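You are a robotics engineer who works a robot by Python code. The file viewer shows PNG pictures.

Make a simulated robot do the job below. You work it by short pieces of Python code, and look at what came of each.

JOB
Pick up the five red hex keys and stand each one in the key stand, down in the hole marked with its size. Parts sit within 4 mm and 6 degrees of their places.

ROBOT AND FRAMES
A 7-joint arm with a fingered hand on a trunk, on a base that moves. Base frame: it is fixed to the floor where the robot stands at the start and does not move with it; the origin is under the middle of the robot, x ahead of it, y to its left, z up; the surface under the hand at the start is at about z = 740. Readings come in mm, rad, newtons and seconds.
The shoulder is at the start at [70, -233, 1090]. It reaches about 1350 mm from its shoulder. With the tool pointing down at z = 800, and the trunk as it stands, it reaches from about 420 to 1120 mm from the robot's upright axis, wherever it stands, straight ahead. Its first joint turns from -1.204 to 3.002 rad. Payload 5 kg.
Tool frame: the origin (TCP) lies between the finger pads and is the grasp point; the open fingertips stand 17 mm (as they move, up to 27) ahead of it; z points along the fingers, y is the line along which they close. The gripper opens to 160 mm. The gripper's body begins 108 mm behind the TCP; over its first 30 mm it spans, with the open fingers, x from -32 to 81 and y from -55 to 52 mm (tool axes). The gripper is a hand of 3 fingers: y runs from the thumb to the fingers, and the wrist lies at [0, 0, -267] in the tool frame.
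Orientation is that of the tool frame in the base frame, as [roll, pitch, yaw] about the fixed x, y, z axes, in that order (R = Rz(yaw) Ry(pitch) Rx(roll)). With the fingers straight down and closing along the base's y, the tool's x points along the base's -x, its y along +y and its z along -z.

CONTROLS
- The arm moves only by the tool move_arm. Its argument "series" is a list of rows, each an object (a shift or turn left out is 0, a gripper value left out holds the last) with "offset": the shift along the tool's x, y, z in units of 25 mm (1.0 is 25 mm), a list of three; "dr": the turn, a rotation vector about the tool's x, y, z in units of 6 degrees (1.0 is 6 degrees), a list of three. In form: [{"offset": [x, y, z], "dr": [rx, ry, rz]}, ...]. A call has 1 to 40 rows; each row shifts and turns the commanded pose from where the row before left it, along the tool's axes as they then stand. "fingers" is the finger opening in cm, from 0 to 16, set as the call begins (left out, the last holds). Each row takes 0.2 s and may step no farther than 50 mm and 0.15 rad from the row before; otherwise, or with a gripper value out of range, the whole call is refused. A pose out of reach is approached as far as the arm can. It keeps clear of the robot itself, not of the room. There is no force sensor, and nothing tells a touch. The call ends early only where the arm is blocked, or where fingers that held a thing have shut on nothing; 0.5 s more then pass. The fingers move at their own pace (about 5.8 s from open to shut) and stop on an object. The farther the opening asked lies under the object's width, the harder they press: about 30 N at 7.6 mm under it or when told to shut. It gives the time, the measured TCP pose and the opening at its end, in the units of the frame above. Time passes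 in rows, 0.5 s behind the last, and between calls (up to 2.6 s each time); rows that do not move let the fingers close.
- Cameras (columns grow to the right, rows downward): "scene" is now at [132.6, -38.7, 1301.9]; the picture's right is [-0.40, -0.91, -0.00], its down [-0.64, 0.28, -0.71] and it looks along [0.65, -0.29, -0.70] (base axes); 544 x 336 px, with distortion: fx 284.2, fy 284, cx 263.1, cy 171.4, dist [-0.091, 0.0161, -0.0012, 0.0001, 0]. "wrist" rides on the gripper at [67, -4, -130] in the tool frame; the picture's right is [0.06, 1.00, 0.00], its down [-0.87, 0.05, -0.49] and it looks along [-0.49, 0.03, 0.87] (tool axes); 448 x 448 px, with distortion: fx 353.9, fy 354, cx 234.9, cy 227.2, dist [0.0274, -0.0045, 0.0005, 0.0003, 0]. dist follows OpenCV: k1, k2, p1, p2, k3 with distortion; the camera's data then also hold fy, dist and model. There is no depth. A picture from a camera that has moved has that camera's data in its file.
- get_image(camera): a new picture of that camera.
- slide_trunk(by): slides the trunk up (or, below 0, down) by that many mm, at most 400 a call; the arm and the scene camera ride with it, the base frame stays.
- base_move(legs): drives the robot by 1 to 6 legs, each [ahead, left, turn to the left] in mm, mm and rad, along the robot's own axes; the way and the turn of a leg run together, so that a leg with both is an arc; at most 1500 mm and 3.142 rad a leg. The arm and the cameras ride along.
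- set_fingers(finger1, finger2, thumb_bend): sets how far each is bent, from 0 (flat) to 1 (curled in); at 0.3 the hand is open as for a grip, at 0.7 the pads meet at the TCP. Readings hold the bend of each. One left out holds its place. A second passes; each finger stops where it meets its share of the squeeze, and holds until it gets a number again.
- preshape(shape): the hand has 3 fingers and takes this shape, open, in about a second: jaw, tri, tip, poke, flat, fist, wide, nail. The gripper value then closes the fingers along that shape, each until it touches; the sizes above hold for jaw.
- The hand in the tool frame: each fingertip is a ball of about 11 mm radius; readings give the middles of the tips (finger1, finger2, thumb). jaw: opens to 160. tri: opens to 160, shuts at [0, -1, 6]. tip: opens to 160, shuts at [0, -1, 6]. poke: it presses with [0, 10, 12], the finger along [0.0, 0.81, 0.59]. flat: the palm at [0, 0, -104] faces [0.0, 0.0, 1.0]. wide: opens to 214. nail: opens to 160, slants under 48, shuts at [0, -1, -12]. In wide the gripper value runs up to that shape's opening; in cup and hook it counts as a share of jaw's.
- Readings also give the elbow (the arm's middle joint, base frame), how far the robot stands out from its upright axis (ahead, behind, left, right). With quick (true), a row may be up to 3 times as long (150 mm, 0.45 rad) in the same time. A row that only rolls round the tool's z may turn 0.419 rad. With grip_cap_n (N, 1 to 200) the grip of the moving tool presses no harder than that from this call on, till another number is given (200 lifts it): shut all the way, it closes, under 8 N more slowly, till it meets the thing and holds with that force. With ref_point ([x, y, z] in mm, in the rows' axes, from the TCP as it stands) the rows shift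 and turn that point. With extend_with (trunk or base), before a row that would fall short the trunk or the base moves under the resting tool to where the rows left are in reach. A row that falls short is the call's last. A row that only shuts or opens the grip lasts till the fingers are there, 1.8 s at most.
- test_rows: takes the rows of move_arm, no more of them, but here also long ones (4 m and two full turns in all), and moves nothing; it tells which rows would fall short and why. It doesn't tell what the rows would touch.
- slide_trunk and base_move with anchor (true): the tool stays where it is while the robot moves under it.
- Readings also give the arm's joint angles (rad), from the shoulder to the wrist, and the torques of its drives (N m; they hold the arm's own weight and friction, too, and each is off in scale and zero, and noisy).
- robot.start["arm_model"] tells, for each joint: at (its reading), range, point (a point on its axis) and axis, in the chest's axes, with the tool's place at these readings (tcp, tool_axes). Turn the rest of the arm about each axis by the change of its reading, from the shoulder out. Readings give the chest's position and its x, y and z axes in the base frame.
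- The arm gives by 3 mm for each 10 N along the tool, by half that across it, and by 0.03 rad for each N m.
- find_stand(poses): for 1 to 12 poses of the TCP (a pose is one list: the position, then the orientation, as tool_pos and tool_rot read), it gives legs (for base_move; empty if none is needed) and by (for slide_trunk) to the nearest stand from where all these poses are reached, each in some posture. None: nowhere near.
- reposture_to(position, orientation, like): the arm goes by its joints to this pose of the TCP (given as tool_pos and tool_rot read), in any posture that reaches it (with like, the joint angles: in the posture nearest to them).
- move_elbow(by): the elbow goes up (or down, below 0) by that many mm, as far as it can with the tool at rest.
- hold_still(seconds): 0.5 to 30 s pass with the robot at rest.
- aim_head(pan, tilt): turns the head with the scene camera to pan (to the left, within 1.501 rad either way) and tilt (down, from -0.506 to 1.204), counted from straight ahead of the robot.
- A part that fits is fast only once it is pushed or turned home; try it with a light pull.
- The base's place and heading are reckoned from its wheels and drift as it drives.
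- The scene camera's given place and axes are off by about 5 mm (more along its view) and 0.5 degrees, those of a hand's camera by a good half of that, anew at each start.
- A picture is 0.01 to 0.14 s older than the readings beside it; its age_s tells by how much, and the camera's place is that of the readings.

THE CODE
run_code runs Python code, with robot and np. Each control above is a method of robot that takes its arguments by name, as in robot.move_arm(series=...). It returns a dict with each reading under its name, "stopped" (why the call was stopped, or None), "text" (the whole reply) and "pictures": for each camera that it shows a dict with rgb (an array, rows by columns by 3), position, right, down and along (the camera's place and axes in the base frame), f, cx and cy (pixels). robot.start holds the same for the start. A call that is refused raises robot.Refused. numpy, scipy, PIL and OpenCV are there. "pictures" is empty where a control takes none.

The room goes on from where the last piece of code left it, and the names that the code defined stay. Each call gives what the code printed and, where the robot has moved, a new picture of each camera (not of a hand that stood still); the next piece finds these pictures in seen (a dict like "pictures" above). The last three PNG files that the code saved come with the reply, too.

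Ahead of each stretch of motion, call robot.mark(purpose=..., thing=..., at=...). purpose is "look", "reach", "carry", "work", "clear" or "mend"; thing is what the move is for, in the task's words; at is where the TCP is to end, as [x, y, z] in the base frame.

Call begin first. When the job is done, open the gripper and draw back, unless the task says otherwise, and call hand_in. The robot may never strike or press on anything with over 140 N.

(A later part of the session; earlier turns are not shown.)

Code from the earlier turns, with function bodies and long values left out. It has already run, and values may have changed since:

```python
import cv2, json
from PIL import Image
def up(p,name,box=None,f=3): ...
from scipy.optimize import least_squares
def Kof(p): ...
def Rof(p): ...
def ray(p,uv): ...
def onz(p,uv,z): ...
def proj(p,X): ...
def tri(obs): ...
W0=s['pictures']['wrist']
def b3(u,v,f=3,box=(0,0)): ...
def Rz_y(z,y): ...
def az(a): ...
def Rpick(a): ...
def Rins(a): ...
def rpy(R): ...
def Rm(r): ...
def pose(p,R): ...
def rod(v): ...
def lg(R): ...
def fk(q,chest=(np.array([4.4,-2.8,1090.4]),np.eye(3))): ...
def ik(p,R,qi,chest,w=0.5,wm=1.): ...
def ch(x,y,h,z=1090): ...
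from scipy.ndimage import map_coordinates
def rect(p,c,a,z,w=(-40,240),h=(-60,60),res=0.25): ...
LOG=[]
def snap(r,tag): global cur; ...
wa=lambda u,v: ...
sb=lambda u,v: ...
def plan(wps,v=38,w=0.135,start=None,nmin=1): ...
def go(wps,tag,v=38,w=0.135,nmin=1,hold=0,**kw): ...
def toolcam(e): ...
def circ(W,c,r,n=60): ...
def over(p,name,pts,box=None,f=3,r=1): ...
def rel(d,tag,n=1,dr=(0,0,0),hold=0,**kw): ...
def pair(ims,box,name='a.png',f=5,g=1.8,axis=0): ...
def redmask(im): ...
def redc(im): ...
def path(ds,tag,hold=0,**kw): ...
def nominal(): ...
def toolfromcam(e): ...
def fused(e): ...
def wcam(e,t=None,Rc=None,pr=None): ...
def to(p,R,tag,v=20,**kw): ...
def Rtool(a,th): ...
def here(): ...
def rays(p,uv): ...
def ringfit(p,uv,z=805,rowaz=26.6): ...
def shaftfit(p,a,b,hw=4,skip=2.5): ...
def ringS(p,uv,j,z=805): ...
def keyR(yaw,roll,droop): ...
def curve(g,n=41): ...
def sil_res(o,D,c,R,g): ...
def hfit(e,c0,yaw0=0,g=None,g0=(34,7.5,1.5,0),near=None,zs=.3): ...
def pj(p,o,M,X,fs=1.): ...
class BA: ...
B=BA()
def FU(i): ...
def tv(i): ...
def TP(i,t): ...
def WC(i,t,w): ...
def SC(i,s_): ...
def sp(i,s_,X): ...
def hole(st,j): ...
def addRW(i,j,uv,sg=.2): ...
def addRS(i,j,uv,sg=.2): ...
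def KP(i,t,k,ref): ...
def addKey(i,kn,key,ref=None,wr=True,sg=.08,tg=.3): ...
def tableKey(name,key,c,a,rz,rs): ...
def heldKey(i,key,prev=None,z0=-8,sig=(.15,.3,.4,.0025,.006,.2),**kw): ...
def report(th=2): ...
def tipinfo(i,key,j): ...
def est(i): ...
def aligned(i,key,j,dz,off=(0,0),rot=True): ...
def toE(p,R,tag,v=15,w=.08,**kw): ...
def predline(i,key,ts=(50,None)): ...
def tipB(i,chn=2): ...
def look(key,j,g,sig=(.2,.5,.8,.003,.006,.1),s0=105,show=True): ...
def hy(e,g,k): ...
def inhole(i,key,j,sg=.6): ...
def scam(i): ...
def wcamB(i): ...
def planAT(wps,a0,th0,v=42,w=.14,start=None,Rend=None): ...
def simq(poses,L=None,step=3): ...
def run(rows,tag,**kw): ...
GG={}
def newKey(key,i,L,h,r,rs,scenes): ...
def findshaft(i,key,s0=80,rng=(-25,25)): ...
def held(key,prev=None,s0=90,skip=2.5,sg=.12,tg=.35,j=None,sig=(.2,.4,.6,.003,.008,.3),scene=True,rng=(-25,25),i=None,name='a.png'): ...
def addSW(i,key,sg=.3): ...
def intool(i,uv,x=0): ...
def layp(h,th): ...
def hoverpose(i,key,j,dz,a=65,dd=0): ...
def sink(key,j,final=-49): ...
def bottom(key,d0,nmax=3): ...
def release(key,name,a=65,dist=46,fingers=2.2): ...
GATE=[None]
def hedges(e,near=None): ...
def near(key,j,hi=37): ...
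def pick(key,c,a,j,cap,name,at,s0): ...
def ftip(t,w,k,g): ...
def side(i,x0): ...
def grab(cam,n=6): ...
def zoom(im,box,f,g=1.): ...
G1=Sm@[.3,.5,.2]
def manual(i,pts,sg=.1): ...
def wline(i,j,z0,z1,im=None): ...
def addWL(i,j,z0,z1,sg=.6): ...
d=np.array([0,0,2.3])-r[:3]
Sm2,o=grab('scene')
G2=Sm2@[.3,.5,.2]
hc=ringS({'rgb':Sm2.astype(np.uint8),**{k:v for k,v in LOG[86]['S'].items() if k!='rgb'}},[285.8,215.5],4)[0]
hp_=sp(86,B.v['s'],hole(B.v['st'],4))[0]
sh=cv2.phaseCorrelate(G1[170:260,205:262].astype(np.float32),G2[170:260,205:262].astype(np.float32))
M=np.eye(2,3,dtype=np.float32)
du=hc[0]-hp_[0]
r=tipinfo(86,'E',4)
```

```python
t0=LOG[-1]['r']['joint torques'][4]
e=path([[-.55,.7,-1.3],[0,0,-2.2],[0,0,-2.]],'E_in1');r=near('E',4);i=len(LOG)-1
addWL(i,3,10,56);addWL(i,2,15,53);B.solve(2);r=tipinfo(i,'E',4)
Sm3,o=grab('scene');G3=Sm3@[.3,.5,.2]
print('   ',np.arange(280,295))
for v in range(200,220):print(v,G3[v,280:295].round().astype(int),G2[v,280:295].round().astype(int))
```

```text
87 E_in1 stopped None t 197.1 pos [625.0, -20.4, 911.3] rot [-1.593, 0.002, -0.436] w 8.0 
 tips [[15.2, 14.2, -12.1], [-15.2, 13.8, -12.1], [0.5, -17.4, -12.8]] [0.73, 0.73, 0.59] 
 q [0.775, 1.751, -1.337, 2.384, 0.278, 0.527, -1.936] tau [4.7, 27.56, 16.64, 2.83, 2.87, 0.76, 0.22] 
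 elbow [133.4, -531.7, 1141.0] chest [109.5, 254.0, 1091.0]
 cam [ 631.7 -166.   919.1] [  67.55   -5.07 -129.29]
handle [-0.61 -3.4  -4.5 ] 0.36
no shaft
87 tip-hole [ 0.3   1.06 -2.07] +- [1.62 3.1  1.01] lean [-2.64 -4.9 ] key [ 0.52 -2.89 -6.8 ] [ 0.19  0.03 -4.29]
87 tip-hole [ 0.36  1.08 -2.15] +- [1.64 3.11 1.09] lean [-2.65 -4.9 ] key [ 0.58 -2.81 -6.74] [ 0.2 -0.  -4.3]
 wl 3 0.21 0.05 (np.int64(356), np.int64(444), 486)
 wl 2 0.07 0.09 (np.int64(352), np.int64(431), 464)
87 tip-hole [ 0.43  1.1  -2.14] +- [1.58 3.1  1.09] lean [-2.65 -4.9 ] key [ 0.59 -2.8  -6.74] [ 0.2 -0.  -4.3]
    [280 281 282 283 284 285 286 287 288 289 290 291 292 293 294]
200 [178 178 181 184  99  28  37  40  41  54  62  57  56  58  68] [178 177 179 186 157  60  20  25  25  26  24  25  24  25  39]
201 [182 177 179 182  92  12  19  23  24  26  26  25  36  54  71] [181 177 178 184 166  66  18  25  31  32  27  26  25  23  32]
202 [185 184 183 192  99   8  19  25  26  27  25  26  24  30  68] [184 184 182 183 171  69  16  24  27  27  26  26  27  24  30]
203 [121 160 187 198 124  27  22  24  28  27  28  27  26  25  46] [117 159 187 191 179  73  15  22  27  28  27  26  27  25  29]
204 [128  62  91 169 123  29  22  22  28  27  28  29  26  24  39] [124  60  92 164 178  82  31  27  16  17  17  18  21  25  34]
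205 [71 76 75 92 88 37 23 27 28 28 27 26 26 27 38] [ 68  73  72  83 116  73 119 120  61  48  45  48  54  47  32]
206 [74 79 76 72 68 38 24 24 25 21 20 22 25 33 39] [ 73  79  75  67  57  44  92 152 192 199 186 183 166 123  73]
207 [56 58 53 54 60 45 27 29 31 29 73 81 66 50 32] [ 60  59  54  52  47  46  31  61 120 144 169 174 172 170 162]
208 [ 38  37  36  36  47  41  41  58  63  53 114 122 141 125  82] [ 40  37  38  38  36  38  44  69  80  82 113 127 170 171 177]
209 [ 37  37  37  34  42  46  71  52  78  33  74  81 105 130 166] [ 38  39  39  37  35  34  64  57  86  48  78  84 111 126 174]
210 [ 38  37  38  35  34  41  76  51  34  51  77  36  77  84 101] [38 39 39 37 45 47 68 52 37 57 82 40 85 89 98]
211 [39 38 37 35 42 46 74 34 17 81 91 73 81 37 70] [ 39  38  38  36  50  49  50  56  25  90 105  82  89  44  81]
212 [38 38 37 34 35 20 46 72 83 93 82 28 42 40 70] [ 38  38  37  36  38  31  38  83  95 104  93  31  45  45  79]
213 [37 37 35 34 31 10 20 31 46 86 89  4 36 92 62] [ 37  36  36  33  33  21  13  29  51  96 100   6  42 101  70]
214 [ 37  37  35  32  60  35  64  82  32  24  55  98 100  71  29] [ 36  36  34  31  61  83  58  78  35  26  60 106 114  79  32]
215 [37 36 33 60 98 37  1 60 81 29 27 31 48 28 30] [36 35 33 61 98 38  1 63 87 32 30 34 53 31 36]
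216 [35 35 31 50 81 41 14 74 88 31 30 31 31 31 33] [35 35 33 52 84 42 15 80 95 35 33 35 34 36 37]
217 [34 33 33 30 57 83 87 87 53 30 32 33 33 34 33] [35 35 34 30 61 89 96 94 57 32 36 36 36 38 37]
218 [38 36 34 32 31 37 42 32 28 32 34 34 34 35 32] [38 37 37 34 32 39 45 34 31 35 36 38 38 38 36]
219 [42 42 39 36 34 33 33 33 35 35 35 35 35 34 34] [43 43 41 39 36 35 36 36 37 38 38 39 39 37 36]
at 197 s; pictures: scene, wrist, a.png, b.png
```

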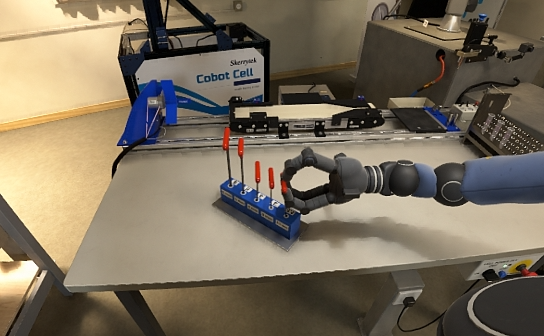

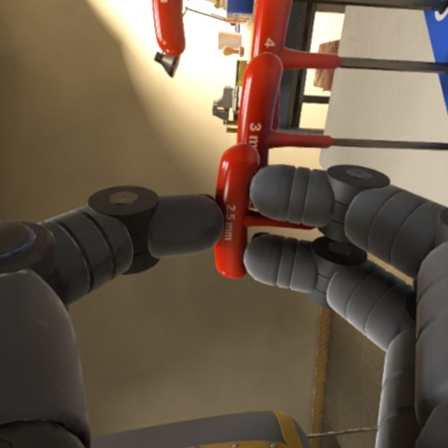

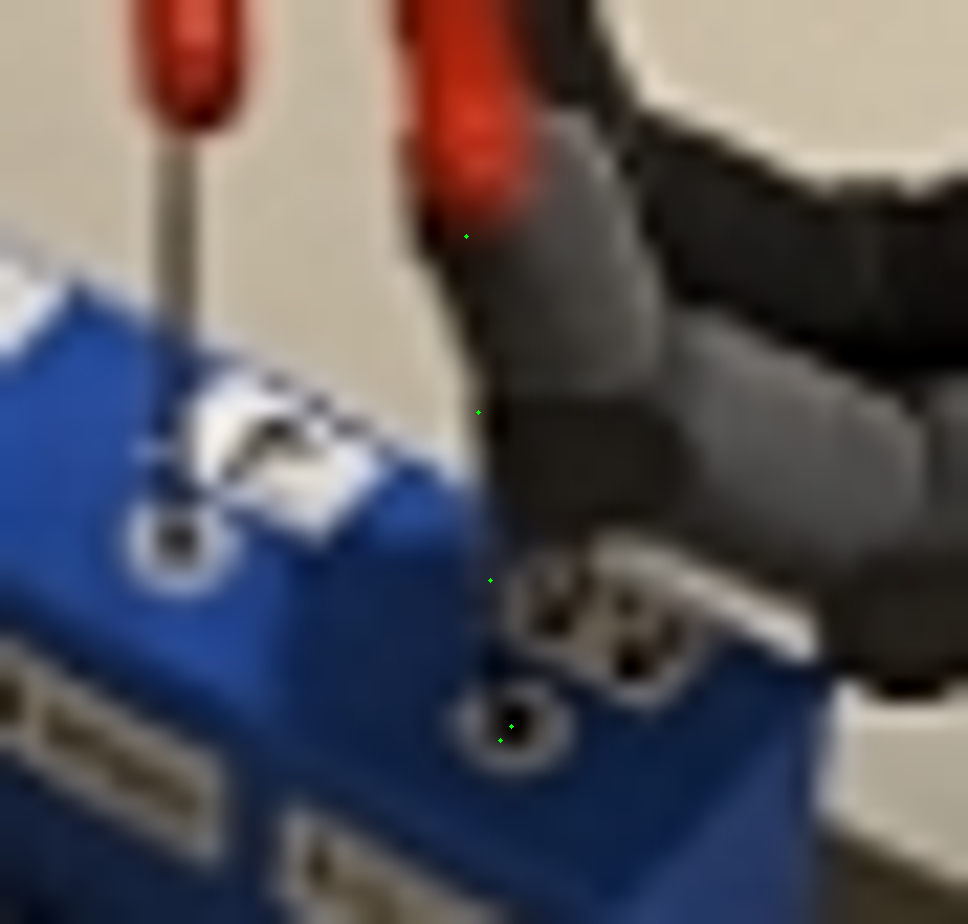

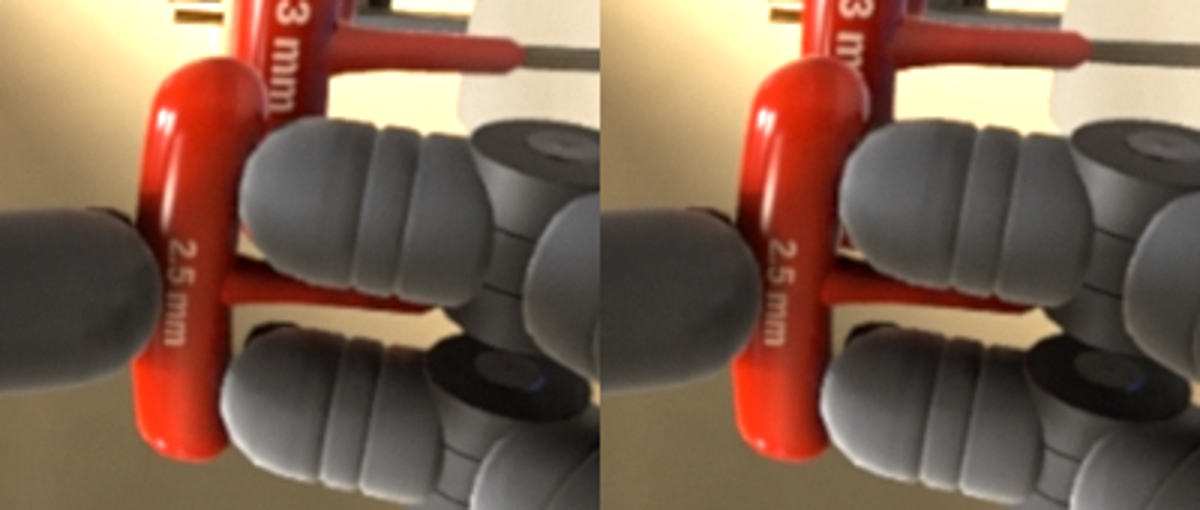

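```python
b=-az(65)
e=path([b*1.0+[0,0,-1.2],b*.5+[0,0,-2.2],b*.5+[0,0,-2.1]],'E_in2');r=near('E',4);i=len(LOG)-1
addWL(i,3,10,56);addWL(i,2,15,53);B.solve(2);r=tipinfo(i,'E',4)
Sm4,o=grab('scene');G4=Sm4@[.3,.5,.2]
print('   ',np.arange(280,295))
for v in range(200,220):print(v,G4[v,280:295].round().astype(int),G3[v,280:295].round().astype(int))
```

```text
88 E_in2 stopped None t 198.0 pos [624.2, -21.8, 904.8] rot [-1.593, 0.002, -0.436] w 8.0 
 tips [[15.2, 14.2, -12.1], [-15.2, 13.8, -12.1], [0.5, -17.4, -12.8]] [0.73, 0.73, 0.59] 
 q [0.768, 1.747, -1.344, 2.379, 0.283, 0.532, -1.944] tau [4.68, 27.35, 16.64, 2.53, 2.95, 0.78, 0.23] 
 elbow [134.8, -530.8, 1140.6] chest [109.5, 254.0, 1091.0]
 cam [ 631.3 -168.   911.7] [  68.16   -4.16 -129.65]
handle [ 2.11 -3.23 -7.77] 0.91
no shaft
88 tip-hole [ 0.06 -0.48 -9.51] +- [2.12 4.3  1.06] lean [-2.62 -4.91] key [ 0.8  -2.67 -6.44] [ 0.25  0.   -4.21]
88 tip-hole [-0.23 -0.81 -9.39] +- [2.15 4.31 1.17] lean [-2.6  -4.97] key [ 0.58 -2.77 -6.79] [ 0.2   0.   -4.25]
 wl 3 0.61 0.07 (np.int64(337), np.int64(442), 466)
 wl 2 0.39 0.09 (np.int64(336), np.int64(414), 446)
88 tip-hole [ 0.13 -0.84 -9.41] +- [2.11 4.31 1.16] lean [-2.59 -4.97] key [ 0.6  -2.76 -6.79] [ 0.2   0.   -4.25]
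    [280 281 282 283 284 285 286 287 288 289 290 291 292 293 294]
200 [179 178 184 175  84  29  41  43  48  56  64  68  80  88  67] [178 178 181 184  99  28  37  40  41  54  62  57  56  58  68]
201 [183 177 180 190 113  31  34  39  43  49  57  66  70  62  64] [182 177 179 182  92  12  19  23  24  26  26  25  36  54  71]
202 [186 185 182 190 137  53  39  39  40  58  56  64  63  56  62] [185 184 183 192  99   8  19  25  26  27  25  26  24  30  68]
203 [121 160 188 196 138  47  26  27  24  24  23  22  22  35  59] [121 160 187 198 124  27  22  24  28  27  28  27  26  25  46]
204 [128  63  91 168 148  55  22  24  26  26  25  25  24  23  40] [128  62  91 169 123  29  22  22  28  27  28  29  26  24  39]
205 [ 72  76  76  91 103  48  21  24  32  30  29  28  26  22  31] [71 76 75 92 88 37 23 27 28 28 27 26 26 27 38]
206 [74 81 78 74 67 36 23 26 30 30 30 29 26 23 31] [74 79 76 72 68 38 24 24 25 21 20 22 25 33 39]
207 [59 59 55 54 53 34 24 24 27 29 28 26 25 27 35] [56 58 53 54 60 45 27 29 31 29 73 81 66 50 32]
208 [37 34 32 34 33 28 36 34 24 22 21 27 33 36 41] [ 38  37  36  36  47  41  41  58  63  53 114 122 141 125  82]
209 [36 36 34 34 32 29 63 42 45 27 57 63 54 37 44] [ 37  37  37  34  42  46  71  52  78  33  74  81 105 130 166]
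210 [35 35 34 33 32 27 68 52 28 54 75 37 73 63 45] [ 38  37  38  35  34  41  76  51  34  51  77  36  77  84 101]
211 [37 36 35 33 40 30 62 34 16 72 83 63 73 38 66] [39 38 37 35 42 46 74 34 17 81 91 73 81 37 70]
212 [36 35 34 32 35 22 43 66 77 86 77 23 36 36 63] [38 38 37 34 35 20 46 72 83 93 82 28 42 40 70]
213 [34 33 31 30 31 12 15 26 44 79 82  4 30 80 55] [37 37 35 34 31 10 20 31 46 86 89  4 36 92 62]
214 [34 33 31 28 55 31 57 73 28 21 49 84 87 61 26] [ 37  37  35  32  60  35  64  82  32  24  55  98 100  71  29]
215 [35 32 30 54 89 33 23 63 72 26 25 27 42 25 29] [37 36 33 60 98 37  1 60 81 29 27 31 48 28 30]
216 [32 31 29 45 73 38 19 67 78 27 27 27 27 27 29] [35 35 31 50 81 41 14 74 88 31 30 31 31 31 33]
217 [31 31 30 27 52 77 79 77 47 27 28 28 28 29 29] [34 33 33 30 57 83 87 87 53 30 32 33 33 34 33]
218 [37 33 30 29 29 35 39 28 26 29 31 30 31 31 29] [38 36 34 32 31 37 42 32 28 32 34 34 34 35 32]
219 [43 42 36 34 31 30 30 30 32 32 32 32 32 31 30] [42 42 39 36 34 33 33 33 35 35 35 35 35 34 34]
at 198 s; pictures: scene, wrist, a.png, b.png
```

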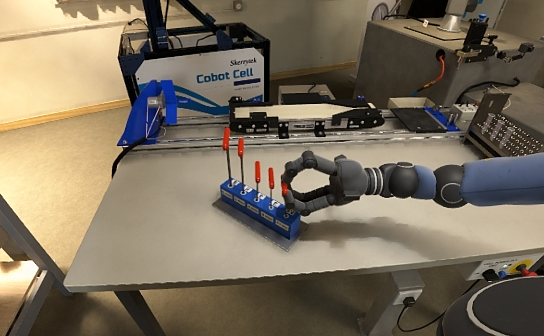

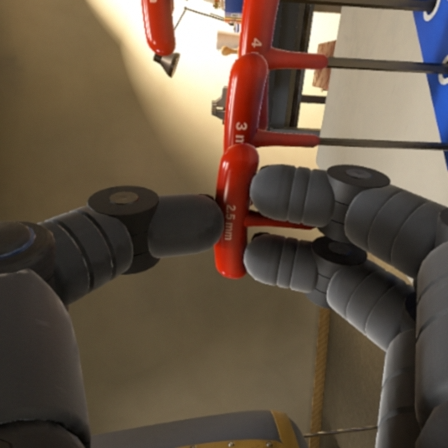

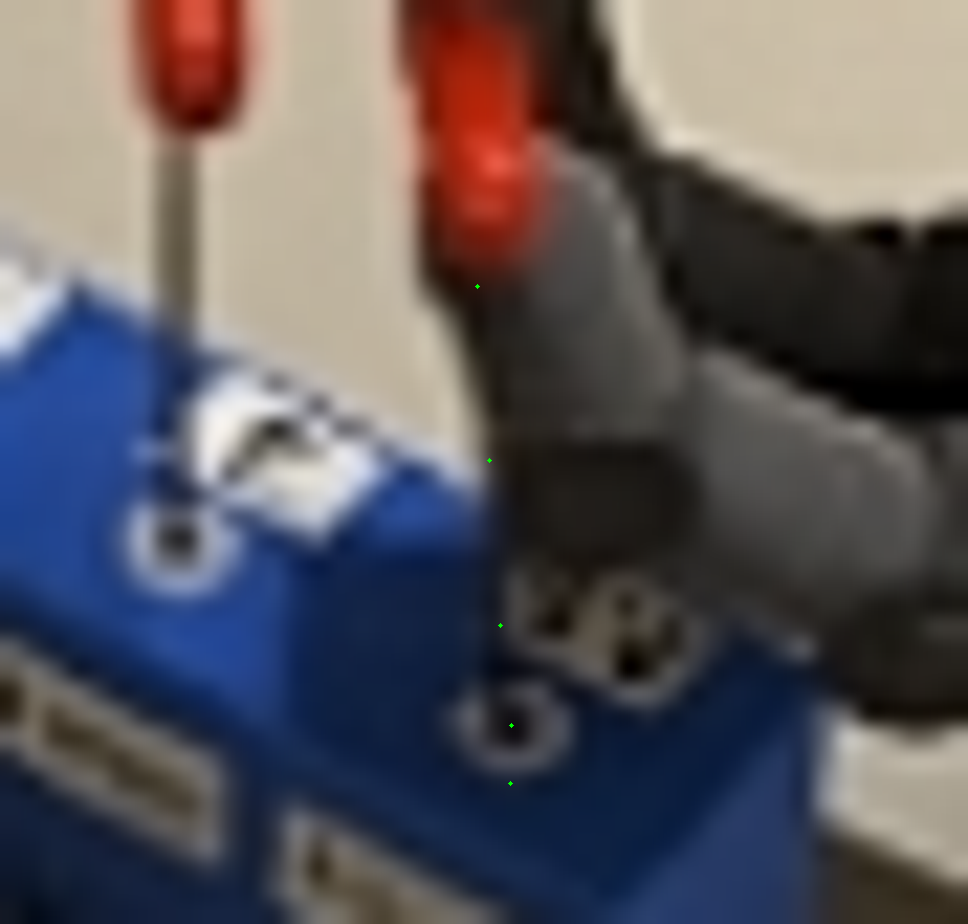

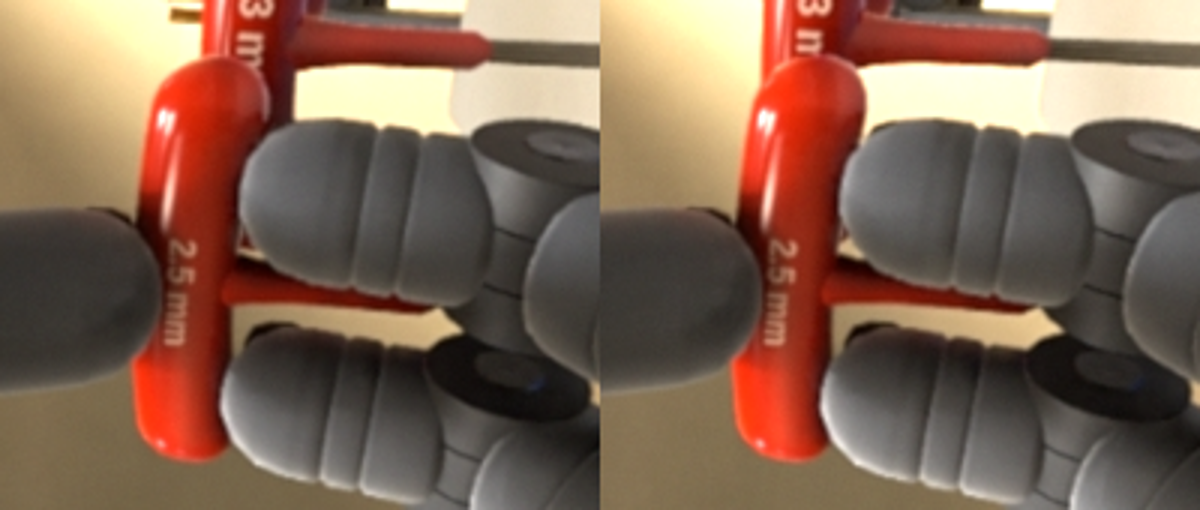

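```python
hE=hole(B.v['st'],4);LE=110.7
def Epose(depth,th,kz,fw=0):
    R=Rtool(65,th);return hE+[0,0,LE-depth]+az(65)*fw-R@np.array([.55,-2.7,kz]),65,th
p0,R0=est(88);print(p0,Epose(9.4,1.3,-6.5,10)[0])
rows,poses=planAT([Epose(13,1.3,-6.8,1.5),Epose(19,3,-7.1,0.2),Epose(28,8,-7.5,0)],65,1.3,v=6,w=.04,start=(p0,R0));print(len(rows),[p.round(1) for p,R in poses])
e=run(rows,'E_in3');print(fused(e)[0]-poses[-1][0])
pair([LOG[-2]['W'],e['W']],(170,125,370,295),'b.png',f=3,g=1.4,axis=1)
Image.fromarray(zoom(e['S']['rgb'],(255,150,345,235),11,1.5)).save('a.png')
```

```text
[625.39 -22.1  904.38] [624.4  -22.09 904.84]
7 [array([625.4, -22.1, 904.4]), array([624.4, -23.7, 904.2]), array([622.5, -26.9, 903.3]), array([620.7, -30.1, 899.3]), array([620.5, -30.5, 893.5]), array([620.4, -30.6, 888.7]), array([620.4, -30.6, 886.3]), array([620.4, -30.6, 885.4])]
89 E_in3 stopped None t 199.7 pos [619.9, -31.4, 885.4] rot [-1.712, -0.004, -0.436] w 7.6 
 tips [[15.2, 14.2, -12.1], [-15.2, 13.8, -12.1], [0.7, -15.6, -14.0]] [0.73, 0.73, 0.59] 
 q [0.763, 1.78, -1.297, 2.386, 0.159, 0.504, -1.965] tau [4.09, 26.8, 15.87, 2.53, 2.92, 0.8, 0.19] 
 elbow [123.8, -530.5, 1158.4] chest [109.5, 254.1, 1091.0]
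[ 0.26 -1.11 -0.42]
at 200 s; pictures: scene, wrist, b.png, a.png
```

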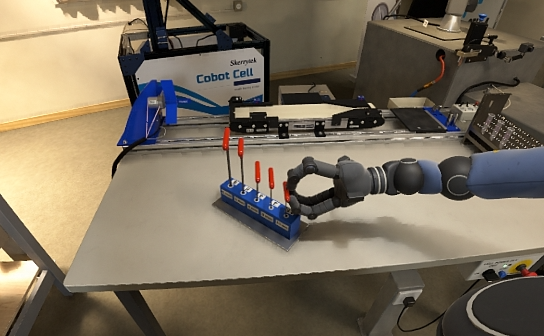

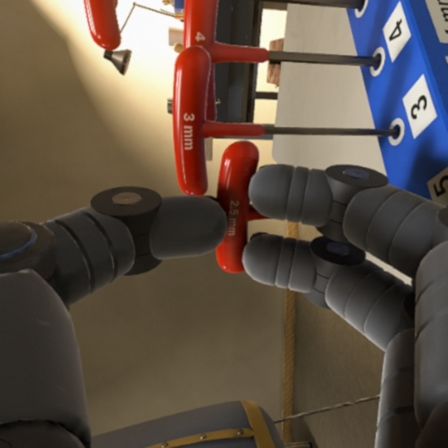

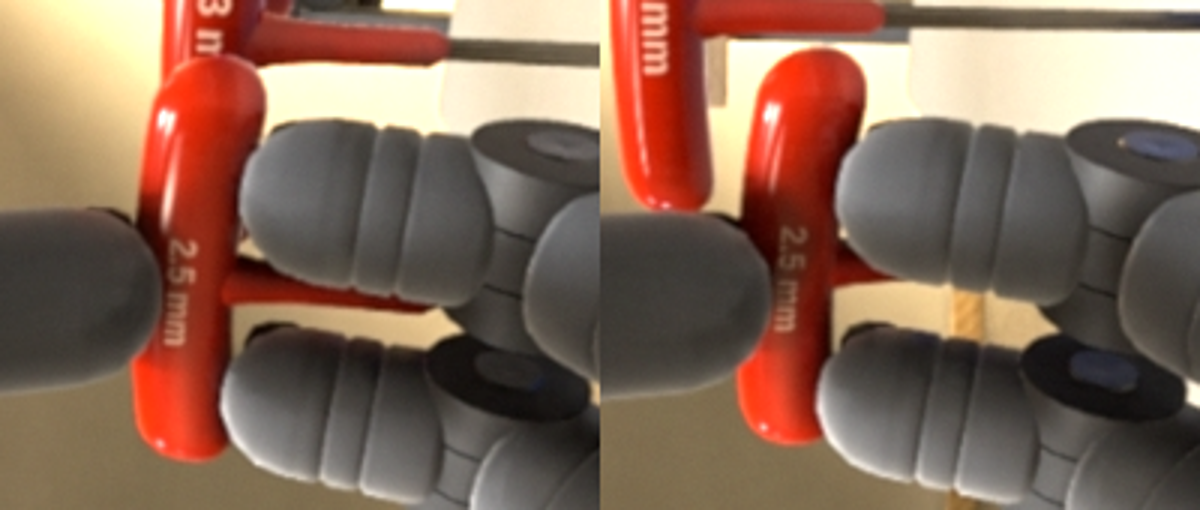

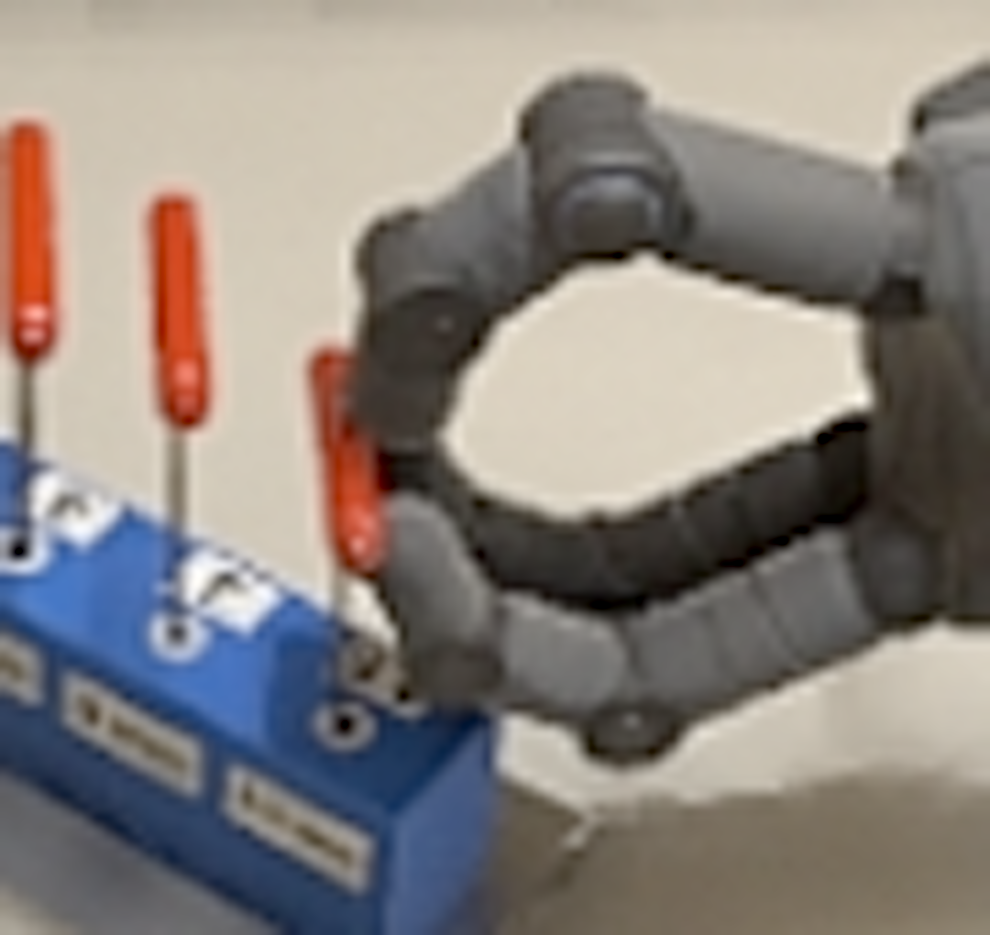

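```python
GATE[0]=None
x=hfit(LOG[89],np.array([.5,-2.7,-4.]),g=GG['E'],zs=3)[0];print(x[:4])
p0,R0=fused(LOG[89]);print(R0.T@(hE+[0,0,LE-28]-p0))
rows,poses=planAT([Epose(39,9.5,-5.2,0),Epose(49,13,-5,0)],65,8,v=7,w=.04,start=(p0,R0));print(len(rows),[p.round(1) for p,R in poses])
e=run(rows,'E_in4');print(fused(e)[0]-poses[-1][0])
pair([LOG[-2]['W'],e['W']],(170,125,370,295),'b.png',f=3,g=1.4,axis=1)
Image.fromarray(zoom(e['S']['rgb'],(255,150,345,235),11,1.5)).save('a.png')
```

```text
[ 1.59 -2.82 -3.51  0.01]
[-0.13 -3.23 -6.68]
6 [array([620.7, -31.7, 885. ]), array([620.4, -31.9, 883.1]), array([619.9, -32.3, 879.5]), array([619.4, -32.8, 874.1]), array([619.3, -33. , 868.6]), array([619.3, -33.1, 865.6]), array([619.3, -33.1, 864.3])]
90 E_in4 stopped None t 201.2 pos [619.0, -34.2, 864.7] rot [-1.793, 0.001, -0.436] w 6.6 
 tips [[15.6, 14.4, -10.5], [-15.5, 14.4, -10.9], [-0.4, -15.2, -13.1]] [0.73, 0.73, 0.59] 
 q [0.754, 1.782, -1.267, 2.388, 0.068, 0.469, -1.981] tau [4.72, 28.11, 16.92, 3.02, 2.41, 0.96, 0.27] 
 elbow [126.2, -529.0, 1158.0] chest [109.4, 254.0, 1091.0]
[ 0.09 -1.51  0.8 ]
at 201 s; pictures: scene, wrist, b.png, a.png
```

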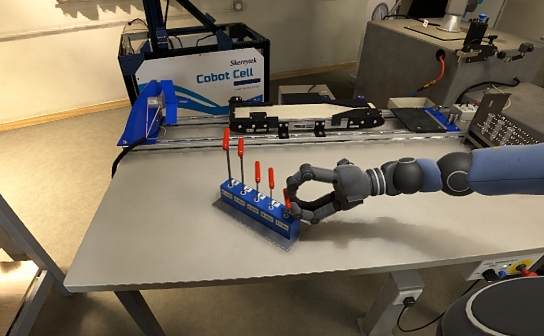

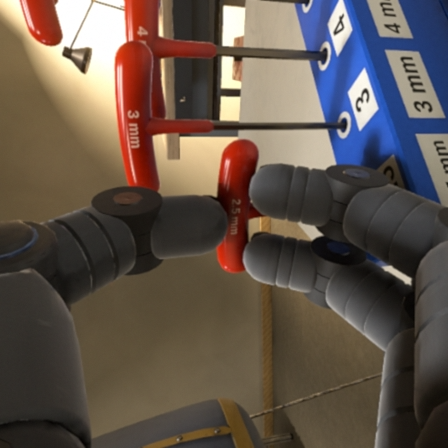

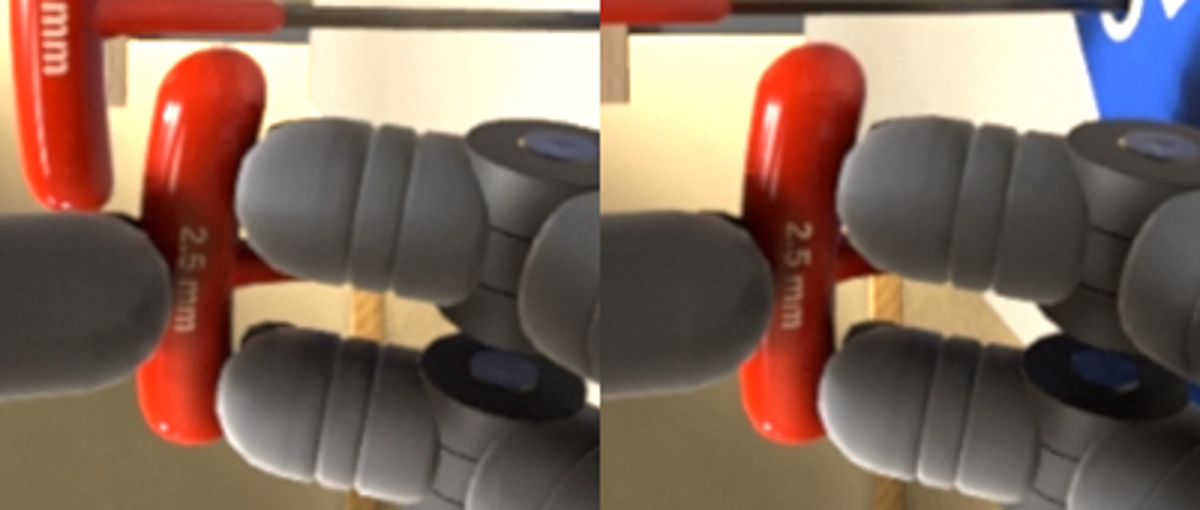

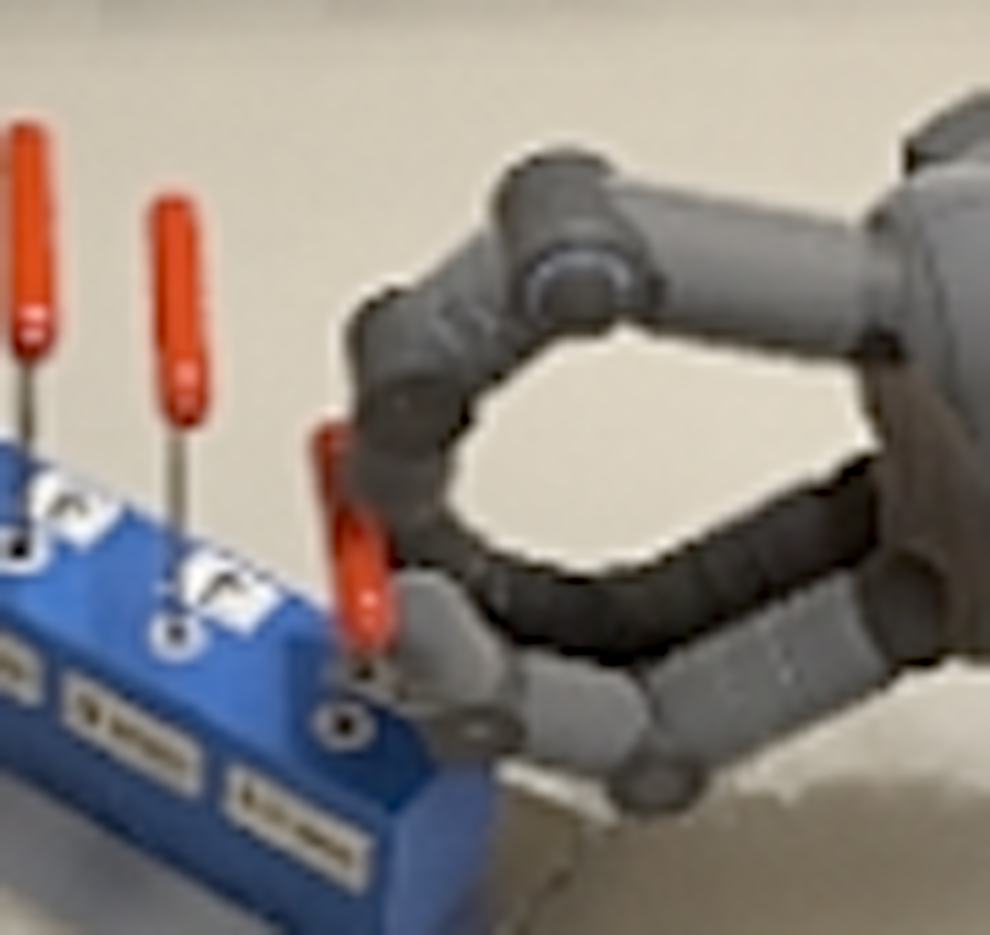

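```python
ok=bottom('E',48.3,1);print(ok);e=LOG[-1]
pair([LOG[-2]['W'],e['W']],(170,125,370,295),'b.png',f=3,g=1.4,axis=1)
```

```text
91 E_bot stopped None t 201.9 pos [618.7, -34.3, 861.4] rot [-1.793, 0.001, -0.436] w 6.6 
 tips [[15.6, 14.4, -10.5], [-15.5, 14.4, -10.9], [-0.4, -15.2, -13.1]] [0.73, 0.73, 0.59] 
 q [0.75, 1.778, -1.271, 2.386, 0.07, 0.469, -1.988] tau [3.25, 28.25, 15.99, 2.78, 1.98, 0.83, 0.27] 
 elbow [127.0, -530.8, 1158.0] chest [109.4, 253.9, 1091.0]
 cam [ 626.4 -175.9  895.1] [  66.75   -5.37 -129.47]
depth 51.66853240826333
False
at 202 s; pictures: scene, wrist, b.png
```

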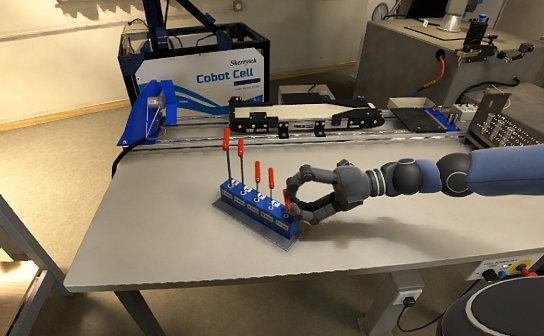

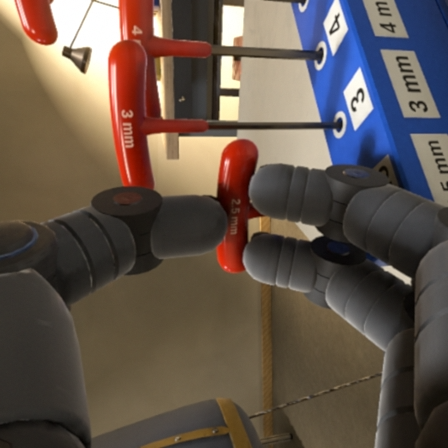

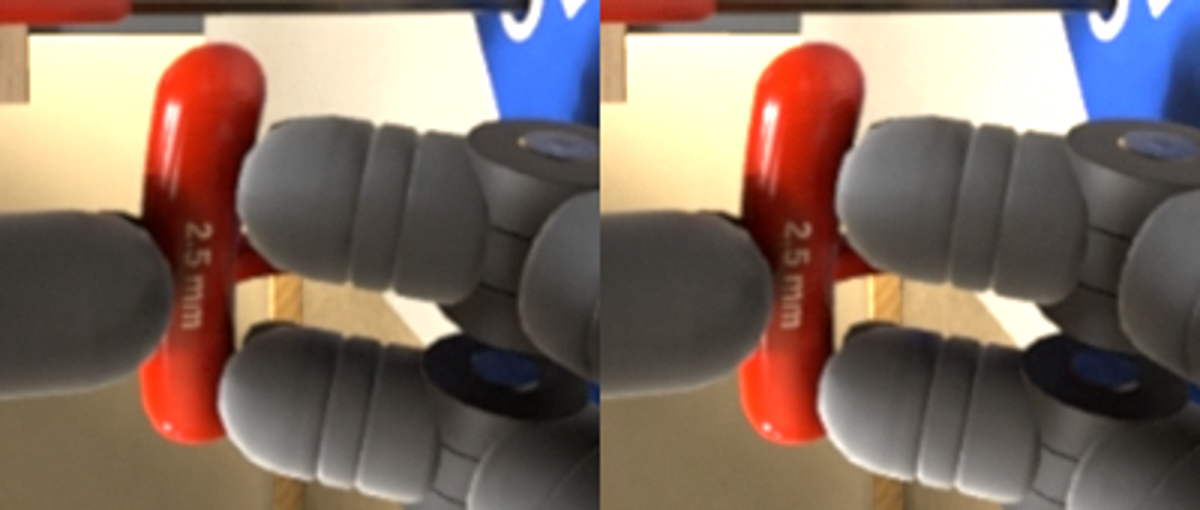

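```python
p,R=here();b=-R[:,2]
robot.mark(purpose='clear',thing='2.5 mm red hex key',at=[float(x) for x in p+b*60])
e=path([[0,0,.3],[0,0,.3],b*2,b*8,b*16,b*20,b*14],'E_rel',fingers=1.6)
Image.fromarray(zoom(e['S']['rgb'],(205,115,345,260),7,1.3)).save('a.png');up(e['W'],'b.png',(60,0,448,320),3)
```

```text
92 E_rel stopped None t 204.3 pos [592.6, -84.2, 877.5] rot [-1.796, 0.002, -0.436] w 14.4 
 tips [[15.7, 18.8, -11.8], [-15.2, 19.5, -12.2], [0.1, -19.8, -13.4]] [0.71, 0.71, 0.57] 
 q [0.77, 1.895, -1.318, 2.363, 0.113, 0.604, -1.974] tau [1.01, 27.05, 16.28, 1.63, 2.76, 0.79, 0.23] 
 elbow [80.3, -518.7, 1198.3] chest [109.7, 252.4, 1088.9]
 cam [ 600.6 -226.8  909.9] [  67.41   -3.6  -129.97]
at 204 s; pictures: scene, wrist, a.png, b.png
```

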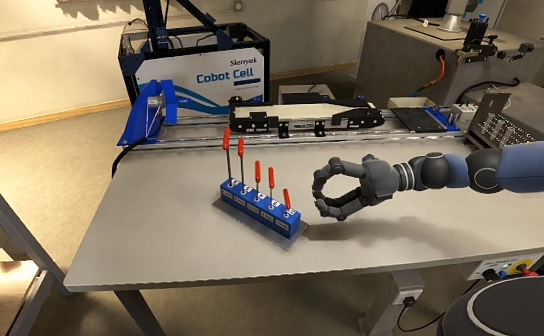

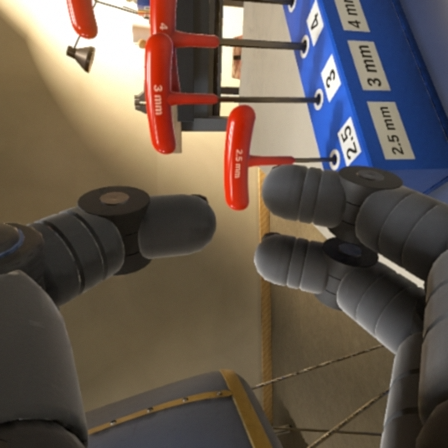

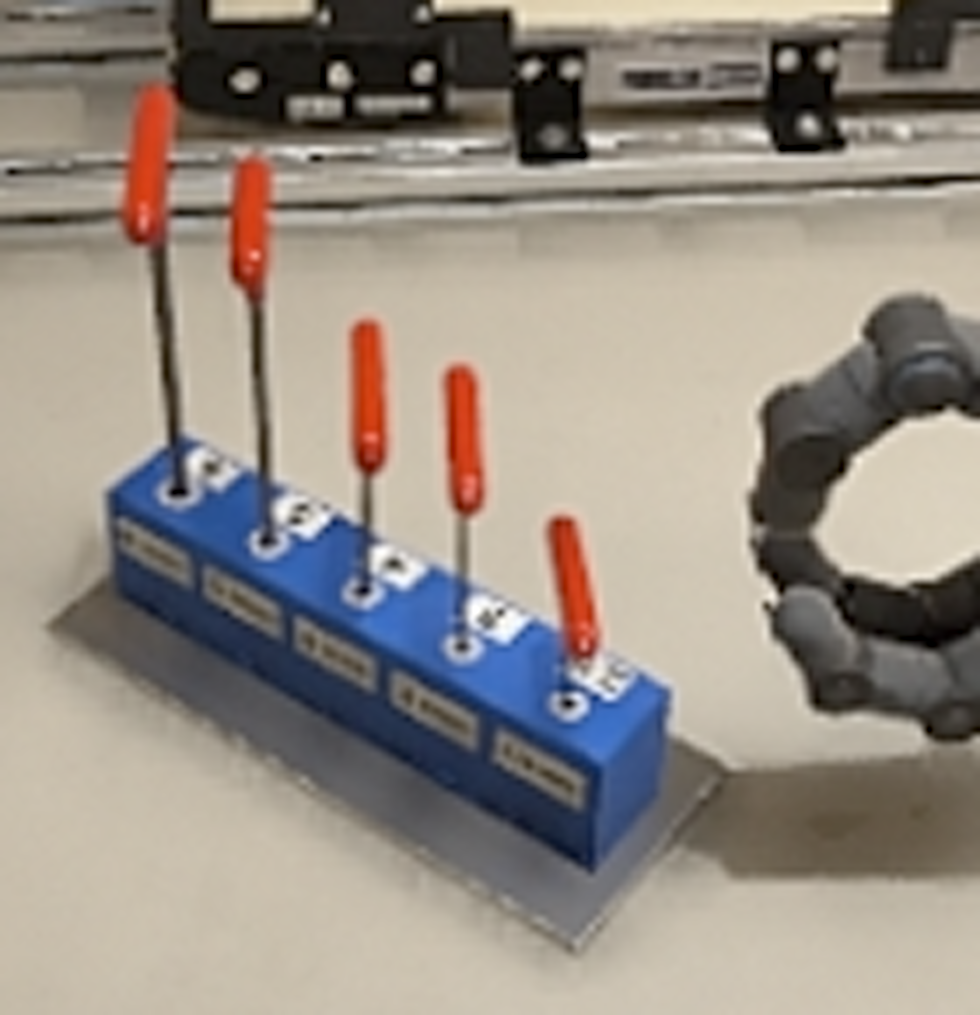

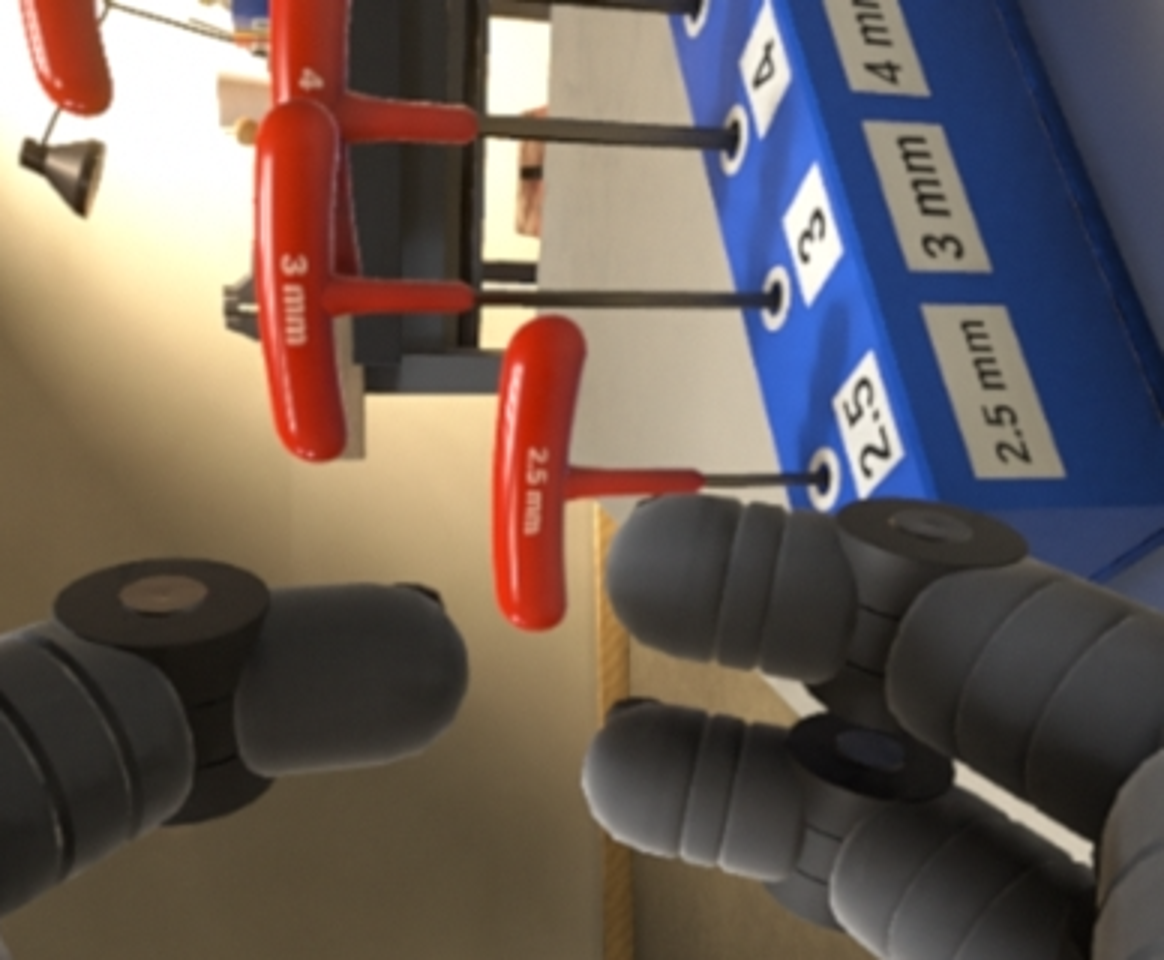

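```python
i=92;tv(i);S=scam(i);W=wcamB(i)
def zon(cam,px,j):
    h=hole(B.v['st'],j);zs=np.arange(-10,260,.1);uv=proj(cam,h+np.outer(zs,[0,0,1]));d=np.linalg.norm(uv-px,axis=1);return zs[d.argmin()].round(1),d.min().round(1)
rgb=S['rgb'].astype(int);m=((rgb[...,0]>rgb[...,1]*2)&(rgb[...,0]>70)).astype(np.uint8);m[:, :205]=0;m[:,300:]=0;m[:120]=0;m[230:]=0
n,lab,st,cen=cv2.connectedComponentsWithStats(m);cs=sorted([c for c,s in zip(cen[1:],st[1:]) if s[4]>30],key=lambda c:c[0])
for j,(key,c_) in enumerate(zip('ADBCE',cs)):
    z=zon(S,c_,j);print(key,c_,z,'L',B.v['g',key][0].round(1),'depth',(B.v['g',key][0]-z[0]-1).round(1))
for key,j,px,ph_ in (('E',4,(60+531/3-.5,483/3-.5),(60+822/3-.5,478/3-.5)),('C',3,(60+290/3-.5,295/3-.5),(60+775/3-.5,298/3-.5))):
    z=zon(W,px,j)[0]-zon(W,ph_,j)[0];print('wrist',key,z,'depth',B.v['g',key][0]-z)
Image.fromarray(np.vstack([zoom(LOG[n]['S']['rgb'],(0,40,544,336),2) for n in (0,92)])).save('a.png')
p,R=here();rows,poses=planAT([(p+[25,-75,85],55,13)],65,13,v=30);print(len(rows));simq(poses);print(robot.test_rows(series=rows)['text'])
```

```text
A [225.98 138.31] (np.float64(145.1), np.float64(0.4)) L 200.0 depth 53.9
D [240.22 146.51] (np.float64(140.3), np.float64(0.2)) L 194.7 depth 53.4
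B [257.15 170.98] (np.float64(90.8), np.float64(1.4)) L 145.2 depth 53.4
C [270.78 177.67] (np.float64(93.4), np.float64(0.6)) L 149.8 depth 55.4
E [286.49 198.56] (np.float64(54.8), np.float64(0.6)) L 110.9 depth 55.1
wrist E 58.199999999999996 depth 52.65249026839613
wrist C 99.0 depth 50.79384668086516
6
0 [593. -85. 877.] [ 0.77  1.88 -1.32  2.35  0.11  0.61 -1.97] 0.0 wr [ 409. -363.  974.] el [  80. -523. 1194.] 
3 [ 606. -122.  920.] [ 0.81  1.96 -1.3   2.35  0.15  0.61 -1.87] 0.0 wr [ 395. -384. 1012.] el [  46. -510. 1220.] 
6 [ 618. -160.  962.] [ 0.85  2.03 -1.27  2.33  0.17  0.6  -1.76] 0.0 wr [ 384. -403. 1049.] el [  15. -496. 1239.] 
every row is in reach
fingertips at the last pose, as now bent (base frame): [[622.0, -182.0, 945.0], [597.0, -165.0, 945.0], [613.0, -168.0, 983.0]]
at 204 s; pictures: scene, wrist, a.png
```

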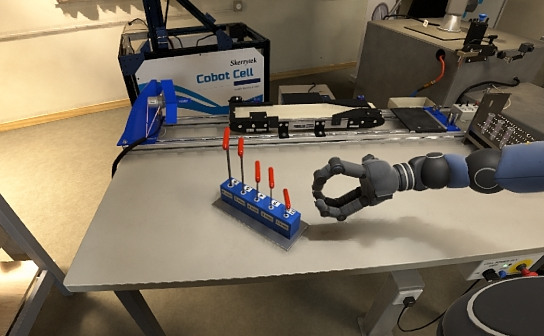

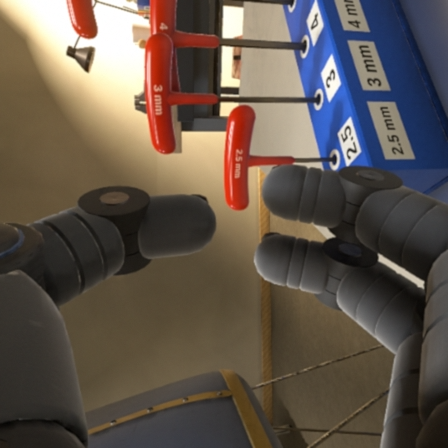

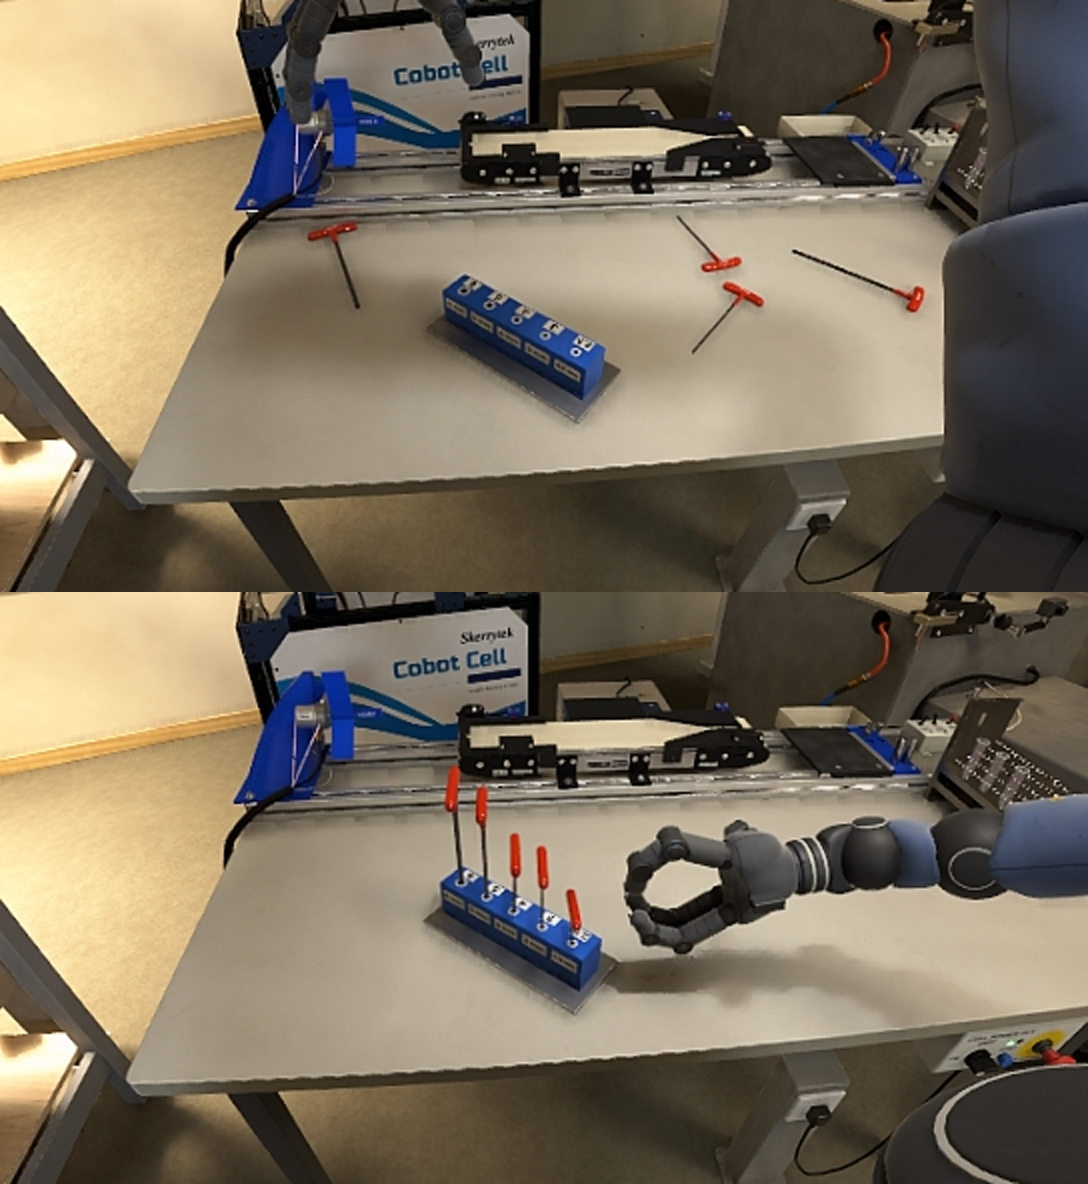

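```python
robot.mark(purpose='clear',thing='key stand',at=[float(x) for x in poses[-1][0]])
e=run(rows,'end',fingers=7)
Image.fromarray(zoom(e['S']['rgb'],(205,115,345,260),7,1.3)).save('a.png')
Image.fromarray(np.hstack([zoom(LOG[n]['S']['rgb'],(444,80,544,240),5,1.3) for n in (70,93)])).save('b.png')
```

```text
93 end stopped None t 206.0 pos [616.8, -161.0, 960.9] rot [-1.798, 0.005, -0.612] w 69.6 
 tips [[14.5, 45.1, 4.1], [-15.1, 44.9, 4.9], [0.0, -46.3, 3.0]] [0.53, 0.53, 0.51] 
 q [0.843, 2.042, -1.264, 2.337, 0.176, 0.6, -1.752] tau [-2.03, 26.18, 17.56, -1.88, 2.89, 0.38, 0.19] 
 elbow [11.9, -485.5, 1242.8] chest [109.5, 252.4, 1088.9]
at 206 s; pictures: scene, wrist, a.png, b.png
```

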